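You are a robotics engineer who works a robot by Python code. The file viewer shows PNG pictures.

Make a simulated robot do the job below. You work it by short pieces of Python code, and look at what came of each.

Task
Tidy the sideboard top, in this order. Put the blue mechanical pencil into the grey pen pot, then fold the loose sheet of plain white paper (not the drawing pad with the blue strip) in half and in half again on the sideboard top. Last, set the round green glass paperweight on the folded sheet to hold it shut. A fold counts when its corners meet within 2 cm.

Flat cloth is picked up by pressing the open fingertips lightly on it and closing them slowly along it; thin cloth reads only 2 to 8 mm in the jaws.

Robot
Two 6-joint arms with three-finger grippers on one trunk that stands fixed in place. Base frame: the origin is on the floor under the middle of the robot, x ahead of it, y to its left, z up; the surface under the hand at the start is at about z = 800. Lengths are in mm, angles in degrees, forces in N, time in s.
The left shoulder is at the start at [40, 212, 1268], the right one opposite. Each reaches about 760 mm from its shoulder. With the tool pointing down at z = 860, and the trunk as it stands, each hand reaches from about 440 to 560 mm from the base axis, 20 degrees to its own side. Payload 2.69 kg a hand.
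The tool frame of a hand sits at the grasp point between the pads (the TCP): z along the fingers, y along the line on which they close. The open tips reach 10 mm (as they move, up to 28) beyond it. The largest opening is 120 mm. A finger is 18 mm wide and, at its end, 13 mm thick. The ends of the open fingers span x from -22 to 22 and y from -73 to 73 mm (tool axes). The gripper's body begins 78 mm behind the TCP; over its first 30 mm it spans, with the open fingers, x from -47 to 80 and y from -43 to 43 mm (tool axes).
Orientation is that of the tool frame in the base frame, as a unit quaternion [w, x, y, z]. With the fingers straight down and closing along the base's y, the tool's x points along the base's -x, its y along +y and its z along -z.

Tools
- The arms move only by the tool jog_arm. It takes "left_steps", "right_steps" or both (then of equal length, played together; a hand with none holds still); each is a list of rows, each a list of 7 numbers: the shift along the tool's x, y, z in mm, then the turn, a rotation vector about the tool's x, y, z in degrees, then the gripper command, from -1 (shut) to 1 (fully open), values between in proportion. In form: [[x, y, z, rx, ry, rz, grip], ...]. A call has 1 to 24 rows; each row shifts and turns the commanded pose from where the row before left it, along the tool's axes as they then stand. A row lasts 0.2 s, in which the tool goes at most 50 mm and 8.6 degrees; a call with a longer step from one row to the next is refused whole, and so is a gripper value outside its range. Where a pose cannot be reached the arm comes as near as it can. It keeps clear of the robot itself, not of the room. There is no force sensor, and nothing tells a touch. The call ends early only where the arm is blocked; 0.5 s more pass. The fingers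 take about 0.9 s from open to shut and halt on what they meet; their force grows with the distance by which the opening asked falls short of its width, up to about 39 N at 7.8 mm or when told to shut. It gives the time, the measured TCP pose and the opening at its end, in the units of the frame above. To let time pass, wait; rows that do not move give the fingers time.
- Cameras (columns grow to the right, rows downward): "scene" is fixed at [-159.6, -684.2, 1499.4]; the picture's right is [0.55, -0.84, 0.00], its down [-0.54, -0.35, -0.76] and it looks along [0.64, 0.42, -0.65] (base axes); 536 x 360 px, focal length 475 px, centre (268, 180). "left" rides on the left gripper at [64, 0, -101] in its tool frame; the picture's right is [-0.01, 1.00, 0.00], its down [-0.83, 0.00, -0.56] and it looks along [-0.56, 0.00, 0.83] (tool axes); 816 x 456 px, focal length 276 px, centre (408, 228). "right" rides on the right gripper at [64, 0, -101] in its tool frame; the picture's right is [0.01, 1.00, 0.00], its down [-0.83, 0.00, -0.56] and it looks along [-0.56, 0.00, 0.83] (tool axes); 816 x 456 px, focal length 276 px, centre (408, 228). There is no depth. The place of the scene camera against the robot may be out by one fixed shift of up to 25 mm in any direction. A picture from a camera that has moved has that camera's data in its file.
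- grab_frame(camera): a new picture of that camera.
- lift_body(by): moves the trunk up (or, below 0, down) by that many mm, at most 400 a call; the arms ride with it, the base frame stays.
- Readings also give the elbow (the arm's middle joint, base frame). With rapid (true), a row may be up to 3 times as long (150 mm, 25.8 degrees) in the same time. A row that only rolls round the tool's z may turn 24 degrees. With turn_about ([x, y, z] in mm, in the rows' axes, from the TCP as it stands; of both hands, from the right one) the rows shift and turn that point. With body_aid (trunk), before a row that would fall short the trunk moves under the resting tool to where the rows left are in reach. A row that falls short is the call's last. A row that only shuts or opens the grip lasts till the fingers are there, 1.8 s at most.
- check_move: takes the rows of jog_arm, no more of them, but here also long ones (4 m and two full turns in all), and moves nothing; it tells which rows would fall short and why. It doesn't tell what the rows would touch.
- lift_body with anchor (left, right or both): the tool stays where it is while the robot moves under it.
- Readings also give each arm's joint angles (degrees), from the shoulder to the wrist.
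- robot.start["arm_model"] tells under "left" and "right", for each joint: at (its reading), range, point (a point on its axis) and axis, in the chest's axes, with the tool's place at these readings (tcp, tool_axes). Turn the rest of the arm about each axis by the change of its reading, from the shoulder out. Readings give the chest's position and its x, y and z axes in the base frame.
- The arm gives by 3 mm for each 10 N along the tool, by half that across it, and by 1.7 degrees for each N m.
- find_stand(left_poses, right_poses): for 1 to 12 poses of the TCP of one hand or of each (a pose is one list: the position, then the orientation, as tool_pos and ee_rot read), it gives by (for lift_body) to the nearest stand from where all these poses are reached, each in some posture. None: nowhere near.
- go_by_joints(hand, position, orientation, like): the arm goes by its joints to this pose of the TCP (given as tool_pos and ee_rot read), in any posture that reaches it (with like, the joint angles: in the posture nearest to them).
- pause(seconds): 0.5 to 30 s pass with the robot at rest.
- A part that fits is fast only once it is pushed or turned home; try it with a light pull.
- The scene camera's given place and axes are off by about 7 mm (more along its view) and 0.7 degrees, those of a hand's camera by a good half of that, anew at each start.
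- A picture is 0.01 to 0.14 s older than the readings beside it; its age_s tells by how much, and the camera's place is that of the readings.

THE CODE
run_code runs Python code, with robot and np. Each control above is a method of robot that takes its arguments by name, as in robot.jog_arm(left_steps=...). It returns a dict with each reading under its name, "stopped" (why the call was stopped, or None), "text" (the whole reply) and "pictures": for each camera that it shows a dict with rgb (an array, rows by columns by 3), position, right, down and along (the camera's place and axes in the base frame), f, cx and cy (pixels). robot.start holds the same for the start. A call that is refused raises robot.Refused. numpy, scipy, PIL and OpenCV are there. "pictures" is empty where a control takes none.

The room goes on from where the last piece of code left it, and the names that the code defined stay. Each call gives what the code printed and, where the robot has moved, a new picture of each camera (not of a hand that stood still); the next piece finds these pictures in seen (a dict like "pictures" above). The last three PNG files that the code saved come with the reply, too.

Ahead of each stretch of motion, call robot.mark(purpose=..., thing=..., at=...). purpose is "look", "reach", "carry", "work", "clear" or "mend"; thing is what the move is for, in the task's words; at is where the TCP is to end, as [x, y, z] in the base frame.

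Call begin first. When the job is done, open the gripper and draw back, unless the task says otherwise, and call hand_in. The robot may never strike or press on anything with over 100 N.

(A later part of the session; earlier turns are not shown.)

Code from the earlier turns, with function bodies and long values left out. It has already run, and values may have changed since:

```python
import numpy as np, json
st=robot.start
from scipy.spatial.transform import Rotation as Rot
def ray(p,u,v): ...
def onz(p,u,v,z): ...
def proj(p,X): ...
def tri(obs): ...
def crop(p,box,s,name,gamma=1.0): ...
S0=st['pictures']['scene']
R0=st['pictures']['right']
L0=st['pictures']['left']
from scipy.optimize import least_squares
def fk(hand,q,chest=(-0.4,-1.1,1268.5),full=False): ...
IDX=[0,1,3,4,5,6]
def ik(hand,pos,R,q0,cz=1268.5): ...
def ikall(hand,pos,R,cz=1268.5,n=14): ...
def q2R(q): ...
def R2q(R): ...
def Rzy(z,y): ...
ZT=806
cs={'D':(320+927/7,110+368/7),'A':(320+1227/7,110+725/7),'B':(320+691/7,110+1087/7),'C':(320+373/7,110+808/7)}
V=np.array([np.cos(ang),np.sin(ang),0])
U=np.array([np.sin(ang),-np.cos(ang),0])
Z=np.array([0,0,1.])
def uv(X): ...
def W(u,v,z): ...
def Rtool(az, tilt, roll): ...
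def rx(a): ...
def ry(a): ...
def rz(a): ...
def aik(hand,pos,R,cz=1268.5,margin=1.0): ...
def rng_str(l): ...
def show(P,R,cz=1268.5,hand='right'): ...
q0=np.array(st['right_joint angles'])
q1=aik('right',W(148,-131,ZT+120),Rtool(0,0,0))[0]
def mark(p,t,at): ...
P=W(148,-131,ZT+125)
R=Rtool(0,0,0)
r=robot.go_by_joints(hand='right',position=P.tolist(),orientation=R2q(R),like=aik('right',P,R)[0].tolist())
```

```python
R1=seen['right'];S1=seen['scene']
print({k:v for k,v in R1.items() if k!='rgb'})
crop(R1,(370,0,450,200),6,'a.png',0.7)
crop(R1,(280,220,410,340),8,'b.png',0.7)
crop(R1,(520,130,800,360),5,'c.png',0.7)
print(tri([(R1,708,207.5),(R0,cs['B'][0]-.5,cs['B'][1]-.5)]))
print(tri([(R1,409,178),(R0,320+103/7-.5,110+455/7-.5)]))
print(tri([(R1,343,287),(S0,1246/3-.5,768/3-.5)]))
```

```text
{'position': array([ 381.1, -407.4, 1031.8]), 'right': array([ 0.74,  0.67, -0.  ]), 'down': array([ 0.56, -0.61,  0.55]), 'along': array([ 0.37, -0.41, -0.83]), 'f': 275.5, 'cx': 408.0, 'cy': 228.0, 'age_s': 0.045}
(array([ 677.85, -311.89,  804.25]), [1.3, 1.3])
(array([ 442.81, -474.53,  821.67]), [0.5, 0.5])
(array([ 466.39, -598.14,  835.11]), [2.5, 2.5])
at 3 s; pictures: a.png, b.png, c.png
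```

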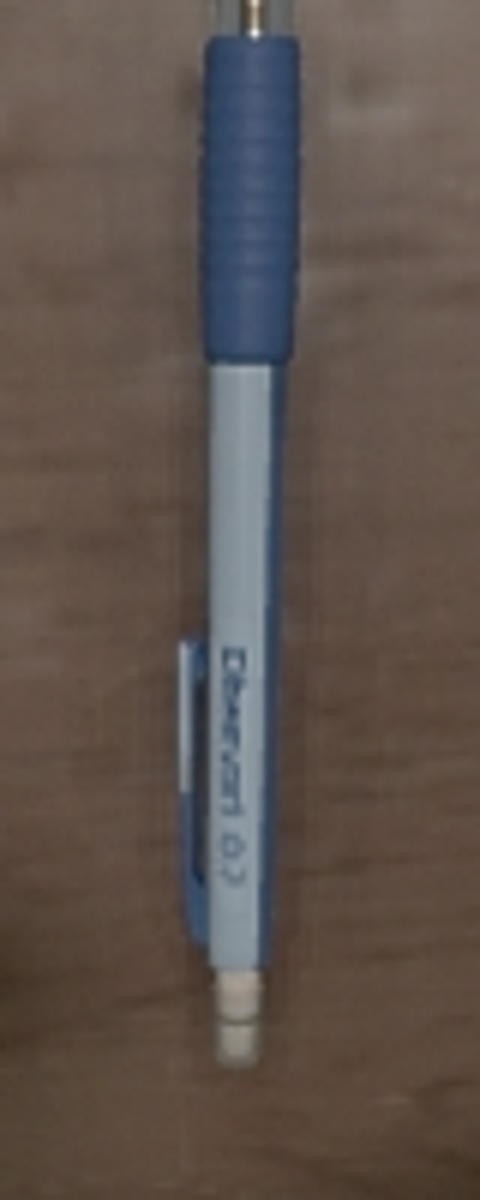

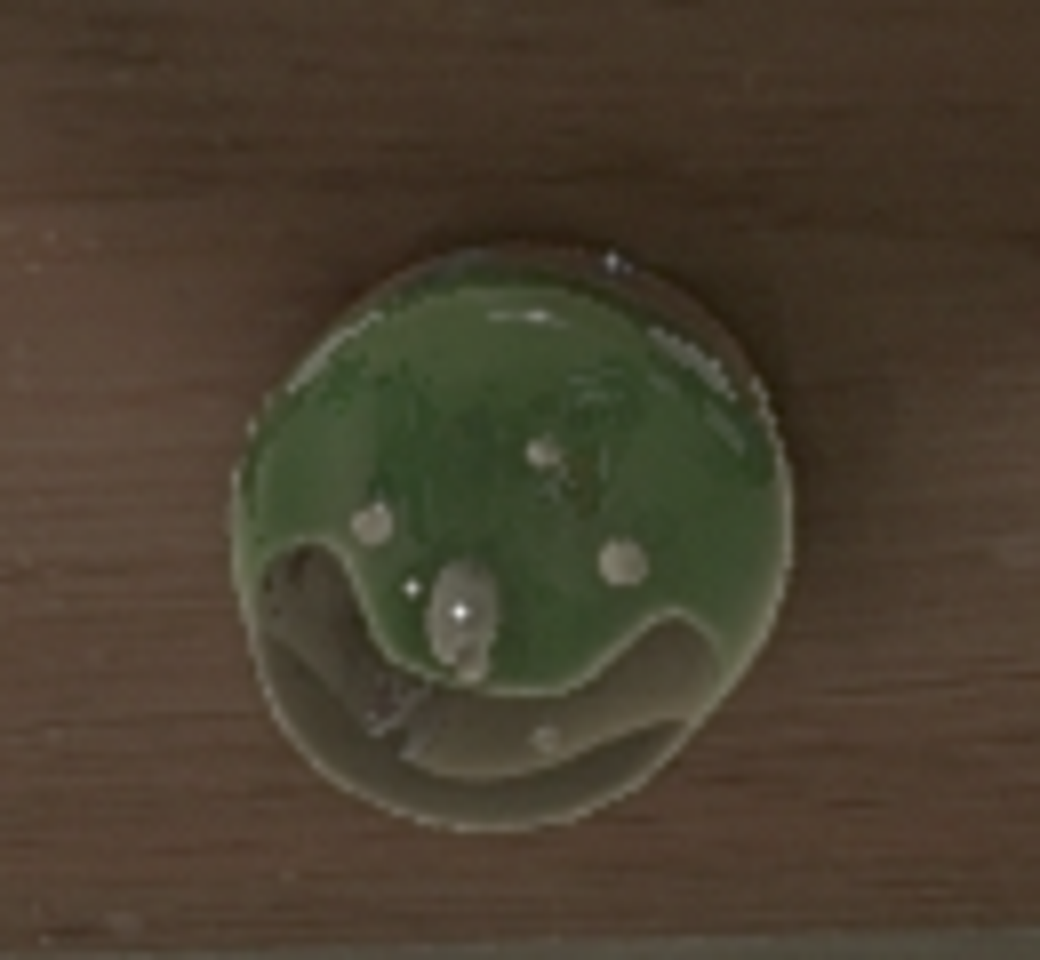

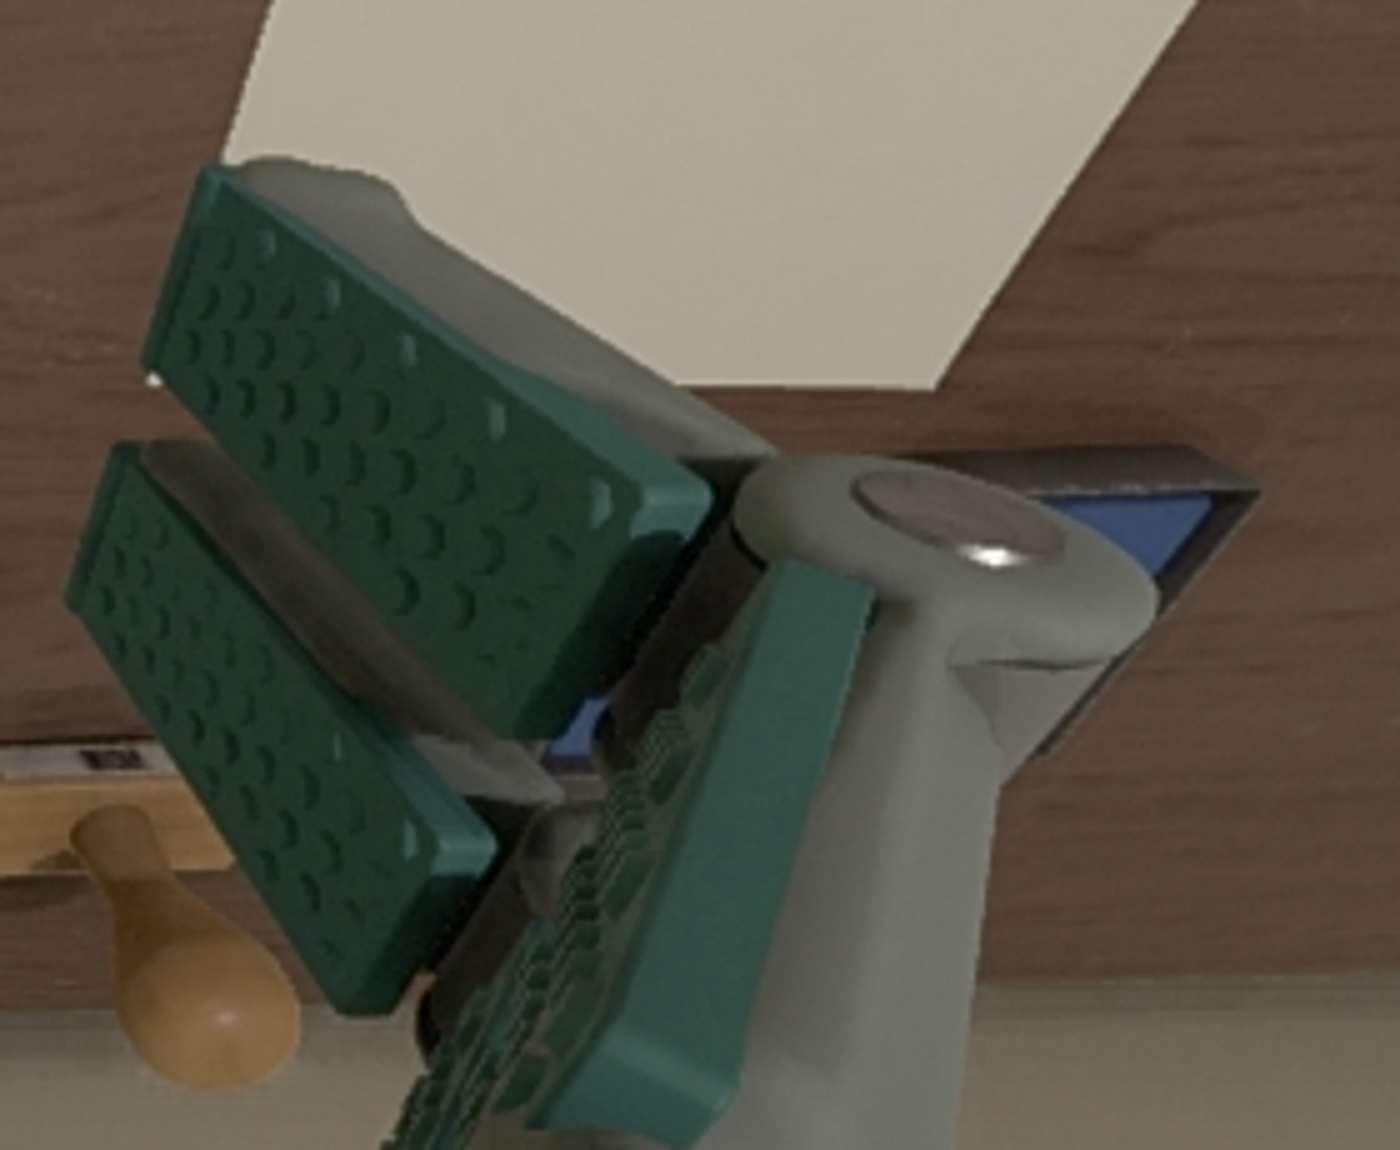

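```python
from scipy.ndimage import map_coordinates, gaussian_filter
def pose(r,h='right'): return np.array(r[h+'_tool_pos']),q2R(r[h+'_ee_rot'])
def camtool(p,r,h='right'):
    P,R=pose(r,h); return dict(p,position=R.T@(p['position']-P),right=R.T@p['right'],down=R.T@p['down'],along=R.T@p['along'])
CT=camtool(R1,r); print({k:np.round(v,4).tolist() for k,v in CT.items() if k!='rgb'})
print({k:np.round(v,4).tolist() for k,v in camtool(R0,st).items() if k!='rgb'})
for X in [(22,60,10),(4,60,10),(-4,60,10),(-22,60,10),(9,-60,10),(-9,-60,10)]: print(X,proj(CT,X))
crop(R1,(180,170,300,320),7,'a.png',0.7)
def edgepts(p,a,b,t0=.08,t1=.92,n=30,w=5):
    g=p['rgb'].astype(float)[...,1]**2.2; g=g/g.max(); a=np.array(a,float);b=np.array(b,float);d=(b-a)/np.linalg.norm(b-a);nn=np.array([-d[1],d[0]]);out=[]
    s=np.arange(-w,w+.01,.25)
    for t in np.linspace(t0,t1,n):
        c=a+(b-a)*t; q=c+s[:,None]*nn
        if q.min()<0 or q[:,0].max()>g.shape[1]-1 or q[:,1].max()>g.shape[0]-1: continue
        pr=map_coordinates(g,[q[:,1],q[:,0]],order=1)**(1/2.2); gr=np.abs(np.gradient(gaussian_filter(pr,2))); k=gr.argmax()
        lo=max(0,k-5);hi=k+6; out.append(c+nn*(s[lo:hi]@gr[lo:hi]/gr[lo:hi].sum()))
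    return np.array(out)
E={}
for nm,p in(('R0',R0),('S0',S0)):
    cp={'R0':{k:np.array(v)-.5 for k,v in cs.items()},'S0':{'A':(239,165),'B':(326,156.5),'C':(342.3,197.6),'D':(246,208)}}[nm]
    for e in('AB','BC','CD','DA'): E[nm,e]=edgepts(p,cp[e[0]],cp[e[1]],w=3)
E['R1','AB']=edgepts(R1,(815,49),(707,207),w=3);E['R1','BC']=edgepts(R1,(660,207),(706,207.5),w=3);E['R1','CD']=edgepts(R1,(565,160),(616,0),w=3)
E['L0','AB']=edgepts(L0,(68,94),(25,207),w=4);E['L0','DA']=edgepts(L0,(0,47),(68,94),w=4)
cams={'R0':R0,'R1':R1,'S0':S0,'L0':L0}
for z in (800,803,806,809):
    print(z)
    for (nm,e),q in E.items():
        X=np.array([uv(onz(cams[nm],a+.5,b+.5,z)) for a,b in q]); i=1 if e in('AB','CD') else 0
        k=np.polyfit(X[:,1-i],X[:,i],1); print('  ',nm,e,np.round(np.polyval(k,105 if i else 74),1),round(np.degrees(k[0]),1),end=';')
    print()
```

```text
{'position': [65.5494, -1.55, -100.7505], 'right': [0.0028, 1.0001, -0.0006], 'down': [-0.8331, 0.002, -0.5531], 'along': [-0.5532, 0.0021, 0.8331], 'f': 275.5, 'cx': 408.0, 'cy': 228.0, 'age_s': 0.045}
{'position': [66.0015, -0.668, -99.9], 'right': [0.0029, 1.0, -0.0027], 'down': [-0.8307, 0.0009, -0.5567], 'along': [-0.5567, 0.0039, 0.8307], 'f': 275.5, 'cx': 408.0, 'cy': 228.0, 'age_s': 0.023}
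(22, 60, 10) [553.11 169.22]
(4, 60, 10) [541.57 206.52]
(-4, 60, 10) [537.01 221.28]
(-22, 60, 10) [527.79 251.09]
(9, -60, 10) [277.02 196.16]
(-9, -60, 10) [286.69 229.51]
800
   R0 AB 155.4 0.2;   R0 BC 214.9 0.1;   R0 CD 3.6 0.1;   R0 DA 0.5 -0.1;   S0 AB 155.9 -0.4;   S0 BC 207.2 0.4;   S0 CD 5.7 -0.4;   S0 DA -4.8 0.5;   R1 AB 153.9 0.2;   R1 BC 211.4 0.6;   R1 CD 3.0 -0.0;   L0 AB 141.5 0.1;   L0 DA 7.9 -0.8;
803
   R0 AB 153.3 0.2;   R0 BC 213.2 0.1;   R0 CD 2.4 0.1;   R0 DA 0.1 -0.1;   S0 AB 152.1 -0.4;   S0 BC 206.0 0.4;   S0 CD 2.5 -0.4;   S0 DA -5.1 0.5;   R1 AB 150.2 0.2;   R1 BC 209.8 0.6;   R1 CD 1.2 -0.0;   L0 AB 143.5 0.1;   L0 DA 5.1 -0.8;
806
   R0 AB 151.2 0.2;   R0 BC 211.6 0.1;   R0 CD 1.2 0.1;   R0 DA -0.2 -0.1;   S0 AB 148.3 -0.4;   S0 BC 204.8 0.4;   S0 CD -0.6 -0.4;   S0 DA -5.4 0.5;   R1 AB 146.5 0.2;   R1 BC 208.2 0.6;   R1 CD -0.6 -0.0;   L0 AB 145.4 0.1;   L0 DA 2.4 -0.8;
809
   R0 AB 149.2 0.2;   R0 BC 209.9 0.1;   R0 CD 0.1 0.1;   R0 DA -0.6 -0.1;   S0 AB 144.6 -0.4;   S0 BC 203.7 0.4;   S0 CD -3.7 -0.4;   S0 DA -5.6 0.5;   R1 AB 142.8 0.2;   R1 BC 206.5 0.6;   R1 CD -2.3 -0.0;   L0 AB 147.3 0.1;   L0 DA -0.3 -0.8;
at 3 s; pictures: a.png
```

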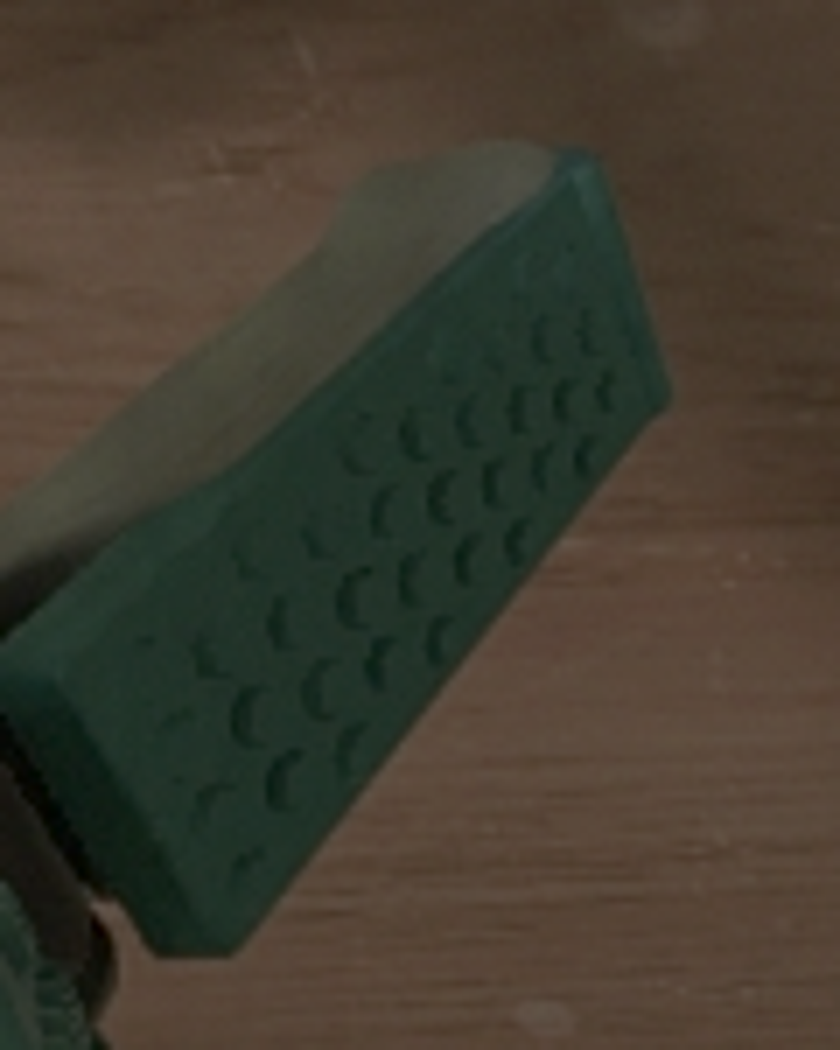

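```python
from scipy.spatial.transform import Slerp
ZT=804
CUR={'P':W(148,-131,931),'R':Rtool(0,0,0),'g':120.,'cz':1270.}
LOG=[]
def g2c(g): return float(np.clip(g/60.-1,-1,1))
def seg(P0,R0_,g0,P1,R1_,g1,step=40,deg=8,n=None):
    a=np.degrees(Rot.from_matrix(R0_.T@R1_).magnitude())
    n=n or max(1,int(np.ceil(max(np.linalg.norm(P1-P0)/step,a/deg))))
    sl=Slerp([0,1],Rot.from_matrix([R0_,R1_]))
    return [(P0+(P1-P0)*s,sl(s).as_matrix(),g0+(g1-g0)*s) for s in np.arange(1,n+1)/n]
def path(*wps):
    P,R,g=CUR['P'],CUR['R'],CUR['g'];out=[]
    for w in wps:
        P1=np.array(w[0],float) if w[0] is not None else P; R1_=w[1] if w[1] is not None else R; g1=w[2] if len(w)>2 and w[2] is not None else g
        kw=w[3] if len(w)>3 else {}
        out+=seg(P,R,g,P1,R1_,g1,**kw);P,R,g=P1,R1_,g1
    return out
def torows(ps):
    P,R=CUR['P'],CUR['R'];rows=[]
    for P1,R1_,g in ps:
        rows.append([*map(float,R.T@(P1-P)),*map(float,np.degrees(Rot.from_matrix(R.T@R1_).as_rotvec())),g2c(g)]);P,R=P1,R1_
    return rows
def chk(ps,cz=None,verbose=True,q=None):
    q=np.array(r['right_joint angles'] if q is None else q);ok=True
    for i,(P,R,g) in enumerate(ps):
        s=aik('right',P,R,cz or CUR['cz'])
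        if not s:
            ok=False
            if verbose: print(i,uv(P),'NO IK')
            continue
        n=min(s,key=lambda a:np.abs(a-q).max()); j=np.abs(n-q).max(); q=n
        if j>40: ok=False
        if verbose: print(i,uv(P),np.round(q[IDX]).astype(int),round(j))
    return ok
def rep():
    P,R=pose(r); print('t',r['time'],'stopped',r['stopped'],'uv',uv(P),'err uvz',np.array([U,V,Z])@(P-CUR['P']),'rot',np.array([U,V,Z])@np.degrees(Rot.from_matrix(R@CUR['R'].T).as_rotvec()),'gap',r['right_finger_gap'],'q',r['right_joint angles'],'cz',r['chest position'][2])
def run(ps,**kw):
    global r
    for i in range(0,len(ps),24):
        c=ps[i:i+24]; r=robot.jog_arm(right_steps=torows(c),**kw)
        CUR['P'],CUR['R'],CUR['g']=c[-1]; CUR['cz']=r['chest position'][2]; rep()
        if r['stopped']: print(r['text']); CUR['P'],CUR['R']=pose(r); break
    return r
print(uv(onz(R1,409.5,178,ZT+5)),uv(onz(R1,412,7,ZT+5)),uv(onz(R1,410,161,ZT+5)))
P=W(146,-130.5,ZT+42)
mark('reach','blue mechanical pencil',P)
run(path((W(146,-130.5,ZT+65),None,40,dict(n=3)),(P,None,40,dict(n=2))))
```

```text
[ 179.61 -131.35  809.  ] [  63.54 -130.86  809.  ] [ 164.38 -131.07  809.  ]
t 4.5 stopped None uv [ 145.89 -131.21  846.3 ] err uvz [-0.11 -0.71  0.3 ] rot [-0.15  0.06  0.2 ] gap 39.7 q [33.2, 32.1, 0.0, 55.8, 26.3, -93.1, 30.4] cz 1270.8
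at 4 s; pictures: scene, right
```

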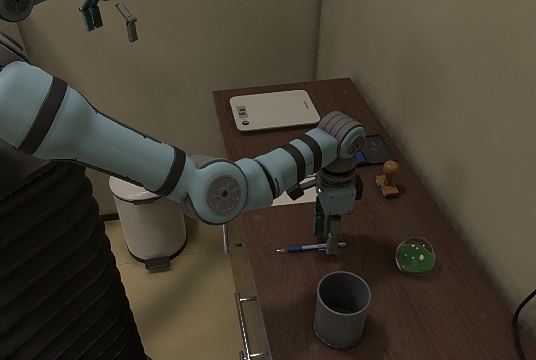

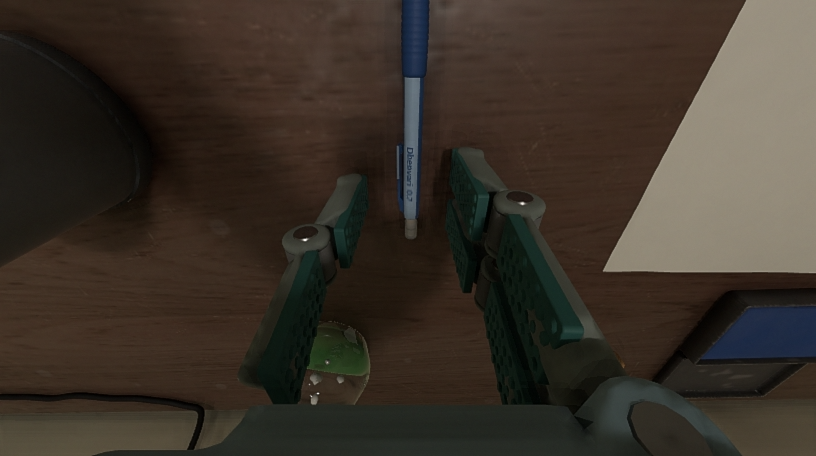

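```python
R2=seen['right'];cams['R2']=R2
crop(R2,(270,120,560,320),5,'a.png',0.7)
E['R2','CD']=edgepts(R2,(604,271),(746,0),w=3);E['R2','BC']=edgepts(R2,(604,271),(815,273),w=3)
def showE(zs,names):
  for z in zs:
    print(z,end=' ')
    for (nm,e),q in E.items():
        if nm not in names: continue
        X=np.array([uv(onz(cams[nm],a+.5,b+.5,z)) for a,b in q]); i=1 if e in('AB','CD') else 0
        k=np.polyfit(X[:,1-i],X[:,i],1); print('  ',nm,e,np.round(np.polyval(k,150 if i else 74),1),round(np.degrees(k[0]),1),end=';')
    print()
showE((798,801,804,807),('R1','R2'))
X,e=tri([(R1,409.5,178),(R2,411,239)]);print(uv(X),e)
X,e=tri([(R1,411.5,60.5),(R2,414,77)]);print(uv(X),e)
for X in [(22,20,28),(4,20,28),(9,-20,28),(-9,-20,28)]: print(X,proj(CT,X))
```

```text
798    R1 AB 156.5 0.2;   R1 BC 212.5 0.6;   R1 CD 4.1 -0.0;   R2 CD 9.5 0.5;   R2 BC 217.0 -0.2;
801    R1 AB 152.8 0.2;   R1 BC 210.9 0.6;   R1 CD 2.4 -0.0;   R2 CD 6.7 0.5;   R2 BC 214.3 -0.2;
804    R1 AB 149.1 0.2;   R1 BC 209.3 0.6;   R1 CD 0.6 -0.0;   R2 CD 3.8 0.5;   R2 BC 211.5 -0.2;
807    R1 AB 145.4 0.2;   R1 BC 207.6 0.6;   R1 CD -1.2 -0.0;   R2 CD 1.0 0.5;   R2 BC 208.7 -0.2;
[ 177.54 -130.56  813.73] [0.8, 0.8]
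[  92.24 -130.23  813.62] [0.6, 0.6]
(22, 20, 28) [452.75 154.85]
(4, 20, 28) [449.5  189.23]
(9, -20, 28) [370.82 179.99]
(-9, -20, 28) [373.22 211.03]
at 4 s; pictures: a.png
```

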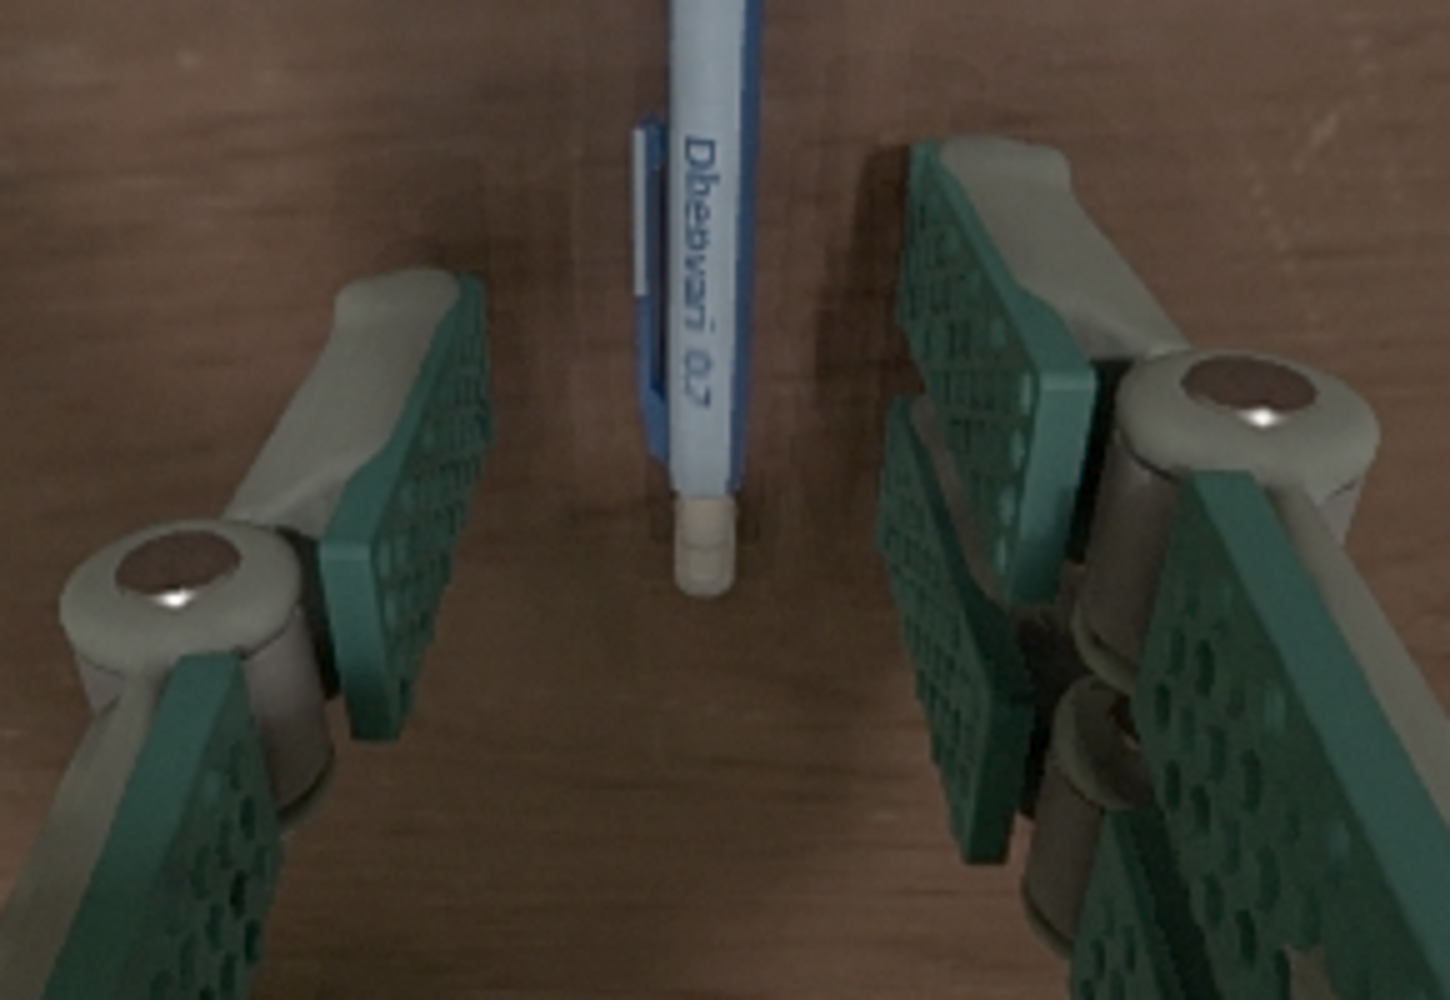

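```python
P=W(146,-130.3,835)
mark('reach','blue mechanical pencil',P)
run(path((P,None,40,dict(n=2))))
```

```text
t 5.3 stopped None uv [ 145.08 -130.48  835.3 ] err uvz [-0.92 -0.18  0.3 ] rot [-0.26  0.01  0.2 ] gap 39.7 q [33.5, 31.4, 0.0, 53.0, 25.6, -90.7, 29.5] cz 1270.8
at 5 s; pictures: scene, right
```

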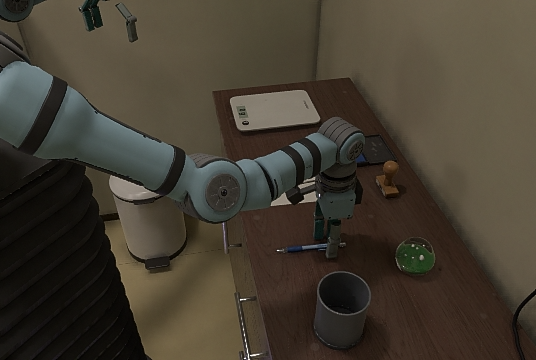

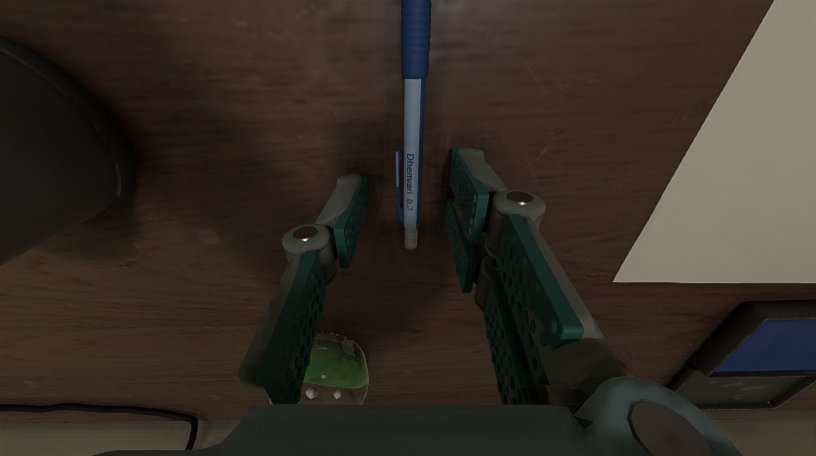

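```python
R3=seen['right'];cams['R3']=R3;S3=seen['scene']
crop(R3,(320,130,500,260),8,'a.png',0.55)
crop(S3,(290,215,360,275),16,'b.png',0.6)
E['R3','CD']=edgepts(R3,(613,282),(774,0),w=3);E['R3','BC']=edgepts(R3,(613,282),(815,283),w=3)
showE((801,804,807,810),('R1','R2','R3'))
for k in [('R3','CD'),('R2','CD'),('R1','CD'),('R1','AB'),('R3','BC')]:
    q=E[k];c=q.mean(0);_,_,vt=np.linalg.svd(q-c);a=(q-c)@vt[0];b=(q-c)@vt[1];print(k,np.polyfit(a/a.max(),b,2))
```

```text
801    R1 AB 152.8 0.2;   R1 BC 210.9 0.6;   R1 CD 2.4 -0.0;   R2 CD 6.7 0.5;   R2 BC 214.3 -0.2;   R3 CD 7.2 0.5;   R3 BC 214.6 -0.1;
804    R1 AB 149.1 0.2;   R1 BC 209.3 0.6;   R1 CD 0.6 -0.0;   R2 CD 3.8 0.5;   R2 BC 211.5 -0.2;   R3 CD 4.1 0.5;   R3 BC 211.6 -0.1;
807    R1 AB 145.4 0.2;   R1 BC 207.6 0.6;   R1 CD -1.2 -0.0;   R2 CD 1.0 0.5;   R2 BC 208.7 -0.2;   R3 CD 1.1 0.5;   R3 BC 208.7 -0.1;
810    R1 AB 141.7 0.2;   R1 BC 206.0 0.6;   R1 CD -2.9 -0.0;   R2 CD -1.9 0.5;   R2 BC 206.0 -0.2;   R3 CD -2.0 0.5;   R3 BC 205.7 -0.1;
('R3', 'CD') [ 0.07 -0.   -0.02]
('R2', 'CD') [ 0.13 -0.   -0.04]
('R1', 'CD') [-0.2   0.    0.07]
('R1', 'AB') [ 0.03  0.   -0.01]
('R3', 'BC') [-0.65 -0.    0.23]
at 5 s; pictures: a.png, b.png
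```

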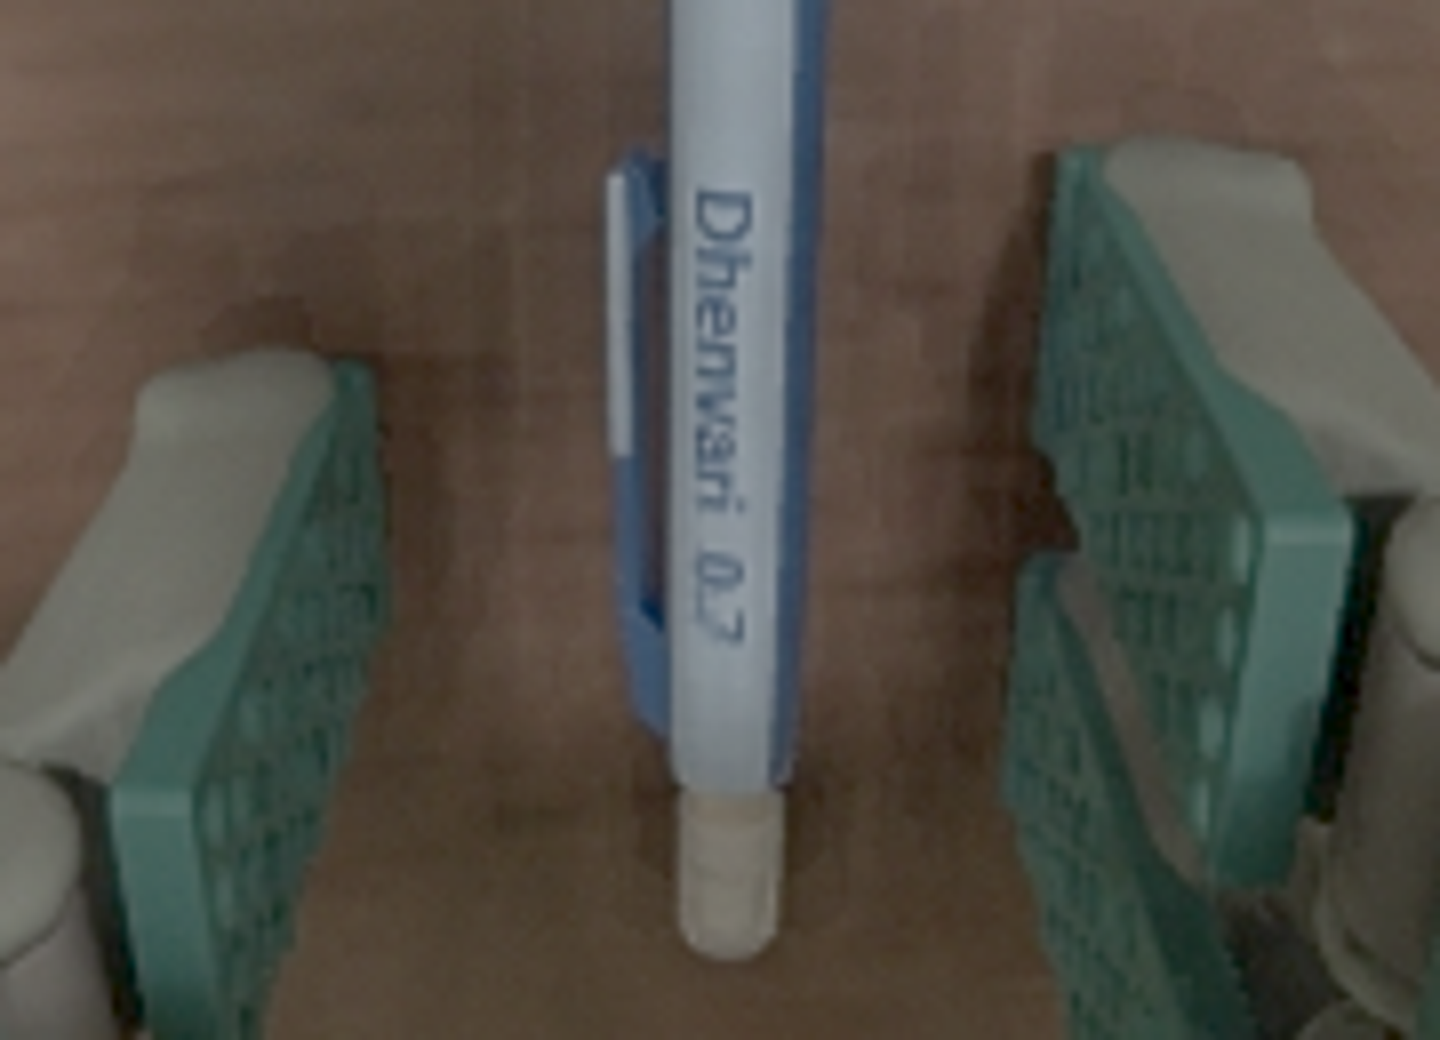

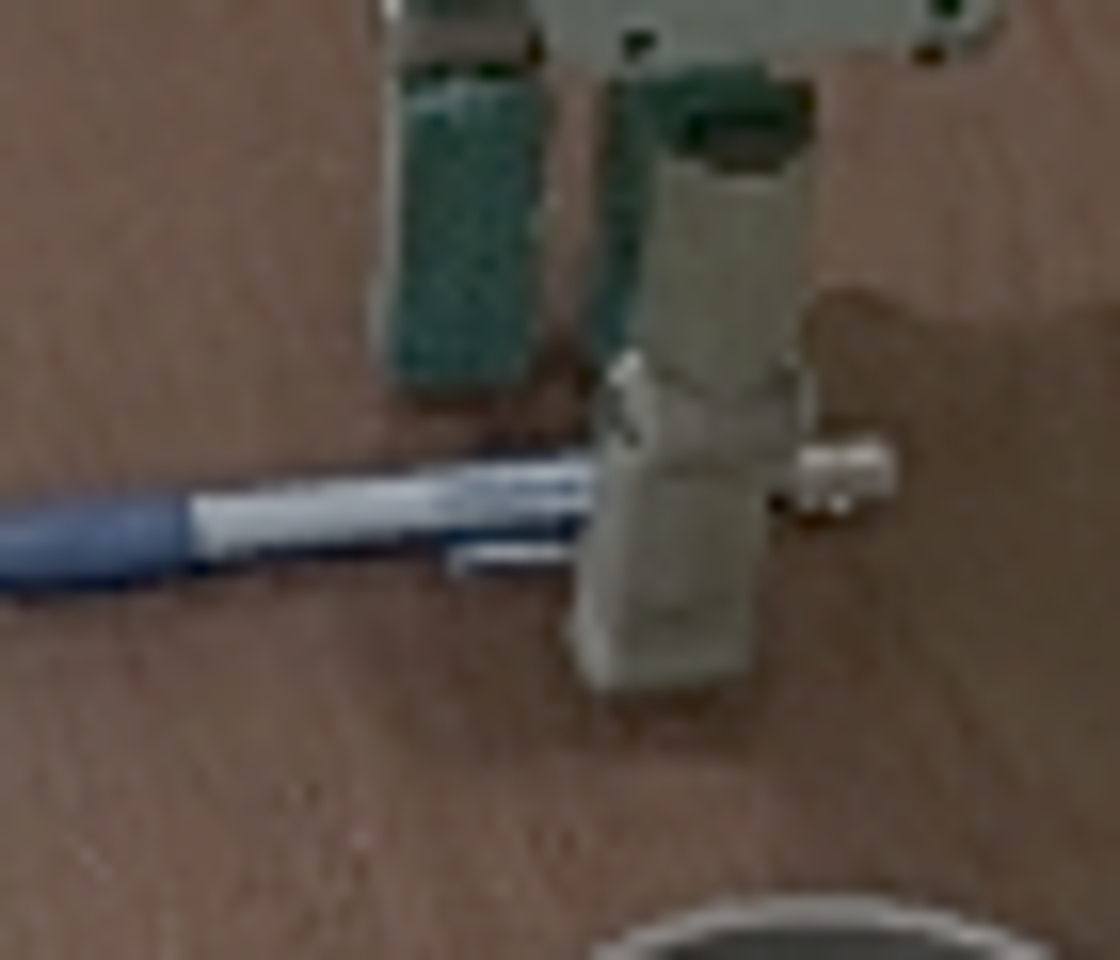

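```python
P=W(145,-130.8,831)
mark('reach','blue mechanical pencil',P)
run(path((P,None,40,dict(n=1))))
```

```text
t 6.0 stopped None uv [ 145.29 -130.54  832.2 ] err uvz [0.29 0.26 1.2 ] rot [-0.26  0.01  0.2 ] gap 39.7 q [33.4, 31.2, 0.0, 52.5, 25.4, -90.1, 29.5] cz 1270.8
at 6 s; pictures: scene, right
```

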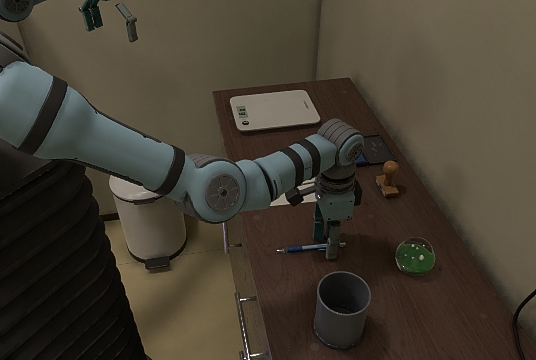

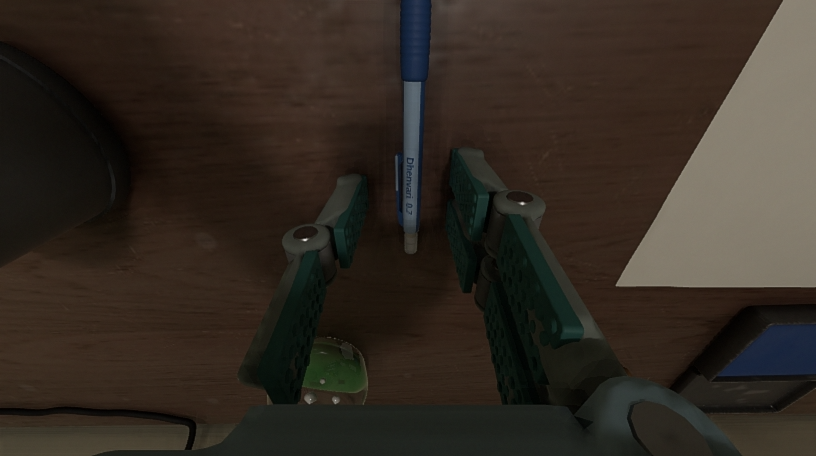

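```python
R4=seen['right']
crop(R4,(320,130,500,260),6,'a.png',0.55)
P=W(145,-130.8,831.5)
mark('reach','blue mechanical pencil',P)
run(path((P,None,20,dict(n=1)),(None,None,0,dict(n=3))))
# pot rim: fit a circle to rim points of the first views
crop(R0,(195,25,315,125),8,'b.png',0.6)
crop(S0,(300,260,385,355),10,'c.png',0.6)
```

```text
t 7.7 stopped None uv [ 145.06 -130.19  832.  ] err uvz [0.06 0.61 0.5 ] rot [-0.26  0.01  0.2 ] gap 8.9 q [33.5, 31.1, 0.0, 52.3, 25.3, -90.0, 29.4] cz 1270.8
at 8 s; pictures: scene, right, a.png, b.png, c.png
```

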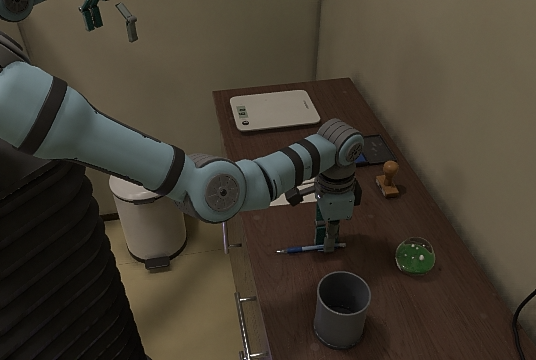

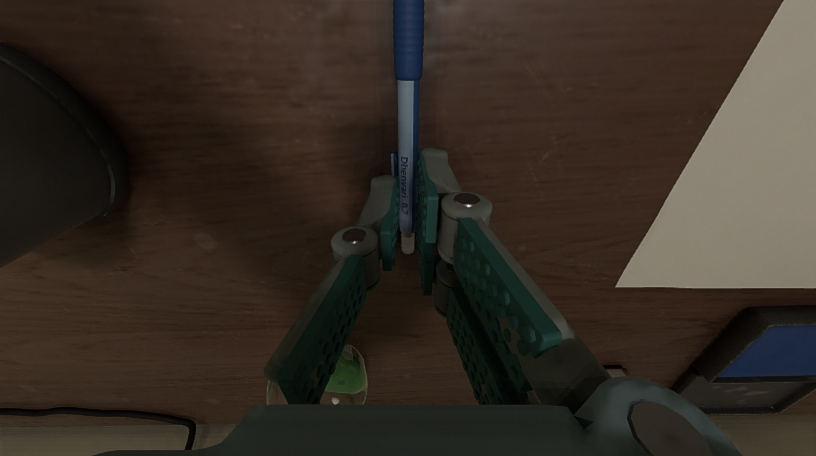

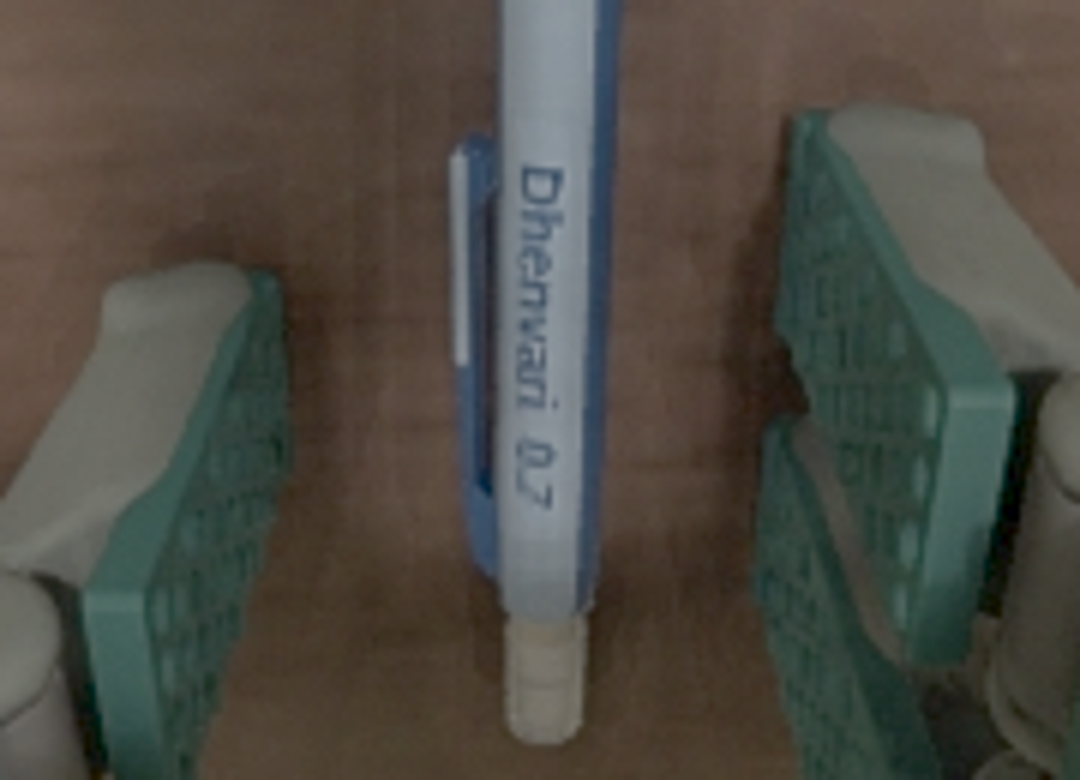

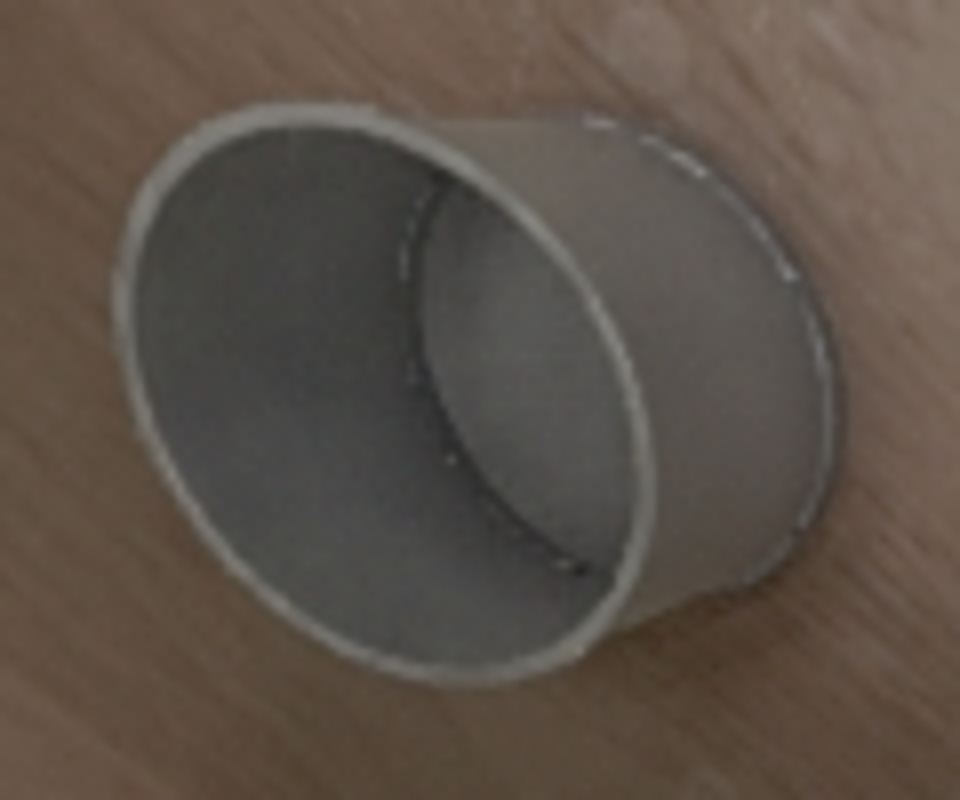

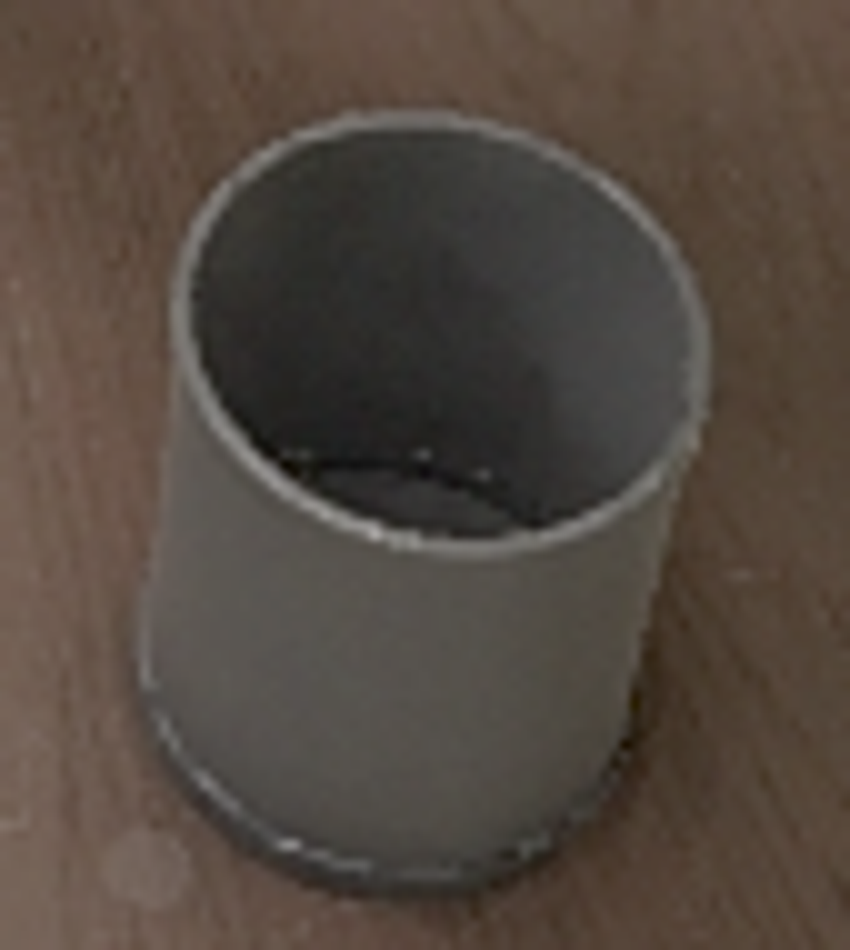

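```python
R5=seen['right']
rimR0=[(195+x/8,25+y/8) for x,y in [(300,113),(170,165),(122,300),(170,470),(300,620),(470,677),(600,620),(645,470),(590,295),(450,160)]]
rimS0=[(300+x/10,260+y/10) for x,y in [(410,120),(250,170),(180,310),(260,470),(470,548),(640,490),(702,370),(630,205)]]
rimR1=[(0,34),(60,66),(110,122),(128,170),(112,199),(80,205),(30,190)]
def f(x,sets):
    return np.concatenate([[np.linalg.norm(onz(p,a,b,x[2])[:2]-x[:2])-x[3] for a,b in q] for p,q in sets])
for sets in ([(R0,rimR0),(S0,rimS0)],[(R0,rimR0),(R1,rimR1)]):
    s=least_squares(f,[271,-544,905,40],args=(sets,));print(uv(s.x[:3]),s.x[3],np.abs(s.fun).max())
# pencil: axis at tool z=+23, tip 106 mm along tool +x
def tcp_for(G,R): return G-R[:,2]*23
Rf=Rtool(-22,88,0)
wp=[(W(140,-131,880),Rtool(0,5,0),0,dict(n=2)),(tcp_for(W(150,-185,975),Rtool(-11,45,0)),Rtool(-11,45,0)),(tcp_for(W(135,-250,1030),Rtool(-20,76,0)),Rtool(-20,76,0)),(tcp_for(W(114,-305,1030),Rf),Rf)]
ps=path(*wp);chk(ps)
for P,R,g in ps: print(uv(P+R@[106,0,23]),uv(P+R@[80,-43,-78]))
```

```text
[ 113.64 -304.97  904.22] 39.19699072764057 4.668464461278603
[ 117.42 -304.89  902.6 ] 39.043838447687364 1.2645323216015782
0 [ 142.5  -130.9   855.75] [ 30  33  64  27 -95  34] 12
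1 [ 140. -131.  880.] [ 27  35  73  28 -99  38] 9
2 [ 139.01 -139.48  898.54] [  22   37   85   27 -100   44] 12
3 [ 138.01 -147.97  917.09] [  17   39   95   24 -100   50] 10
4 [ 137.02 -156.45  935.63] [  14   40  103   20 -101   55] 8
5 [ 136.02 -164.93  954.18] [  10   42  110   15 -102   60] 7
6 [ 135.03 -173.41  972.72] [   7   42  116    9 -102   63] 6
7 [ 134.04 -181.9   991.26] [   5   42  121    3 -103   65] 7
8 [ 130.03 -193.99 1000.12] [   1   41  124   -6 -103   66] 8
9 [ 126.03 -206.08 1008.98] [  -2   39  126  -15 -102   66] 9
10 [ 122.03 -218.18 1017.84] [  -5   37  128  -24 -100   67] 9
11 [ 118.03 -230.27 1026.7 ] [ -8  35 129 -33 -97  68] 9
12 [ 114.03 -242.37 1035.56] [-11  33 128 -41 -94  70] 9
13 [ 103.36 -269.38 1033.18] [-19  35 128 -49 -92  78] 8
14 [  92.69 -296.39 1030.8 ] [-26  36 126 -56 -90  86] 9
[  37.6  -130.9   828.15] [  59.17 -173.9   930.19]
[  36.41 -131.    847.85] [  53.51 -174.    950.73]
[  39.87 -136.79  854.61] [  43.62 -178.95  959.17]
[  44.75 -142.88  861.94] [  35.07 -183.77  966.62]
[  50.96 -149.28  870.  ] [  27.97 -188.51  973.24]
[  58.39 -156.03  878.95] [  22.42 -193.23  979.19]
[  66.93 -163.17  888.92] [  18.46 -197.97  984.66]
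[  76.42 -170.7   900.05] [  16.16 -202.79  989.85]
[  82.58 -183.91  903.11] [  12.33 -211.48  986.96]
[  89.25 -197.59  907.3 ] [   9.83 -220.54  984.06]
[  96.28 -211.72  912.68] [   8.64 -230.    981.31]
[ 103.55 -226.28  919.28] [   8.72 -239.9   978.84]
[ 110.9  -241.23  927.15] [  10.02 -250.27  976.81]
[ 110.81 -272.35  925.01] [   5.42 -277.91  964.86]
[ 110.57 -303.61  924.06] [   1.71 -306.01  953.57]
at 8 s; pictures: none, as the robot has not moved
```

```python
wp=[(W(140,-131,880),Rtool(0,5,0),0,dict(n=2)),(tcp_for(W(150,-185,980),Rtool(-11,45,0)),Rtool(-11,45,0)),(tcp_for(W(135,-250,1034),Rtool(-20,76,0)),Rtool(-20,76,0)),(tcp_for(W(118,-305,1030),Rf),Rf)]
ps=path(*wp);print(chk(ps,verbose=False))
mark('carry','blue mechanical pencil',ps[-1][0])
run(ps)
```

```text
True
t 11.3 stopped None uv [  96.91 -296.35 1030.2 ] err uvz [ 0.22  0.03 -0.6 ] rot [0.06 0.07 0.39] gap 1.7 q [-26.2, 37.5, 0.0, 125.3, -54.9, -90.5, 87.1] cz 1270.8
at 11 s; pictures: scene, right
```

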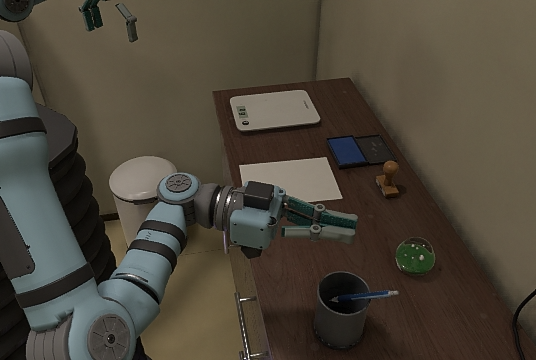

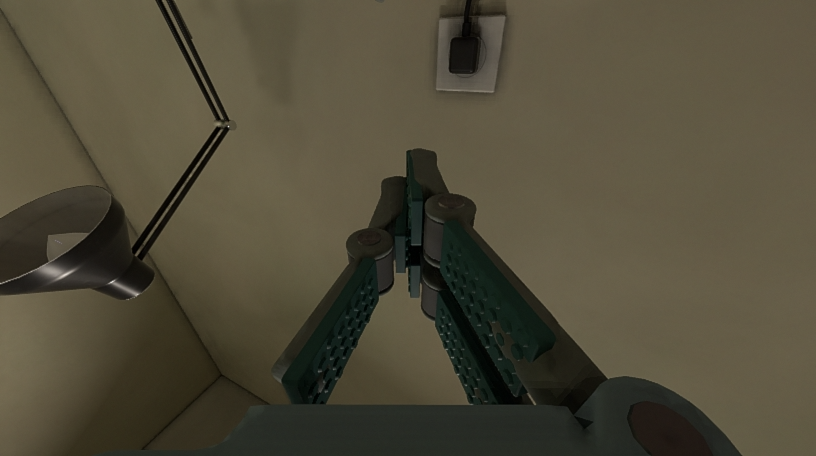

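```python
crop(seen['scene'],(270,180,440,355),6,'a.png',0.6)
g=robot.grab_frame(camera='scene'); print(g['time'] if 'time' in g else g.keys())
crop(g['pictures']['scene'],(270,180,440,355),6,'b.png',0.6)
```

```text
dict_keys(['stopped', 'text', 'taken', 'pictures'])
at 12 s; pictures: a.png, b.png
```

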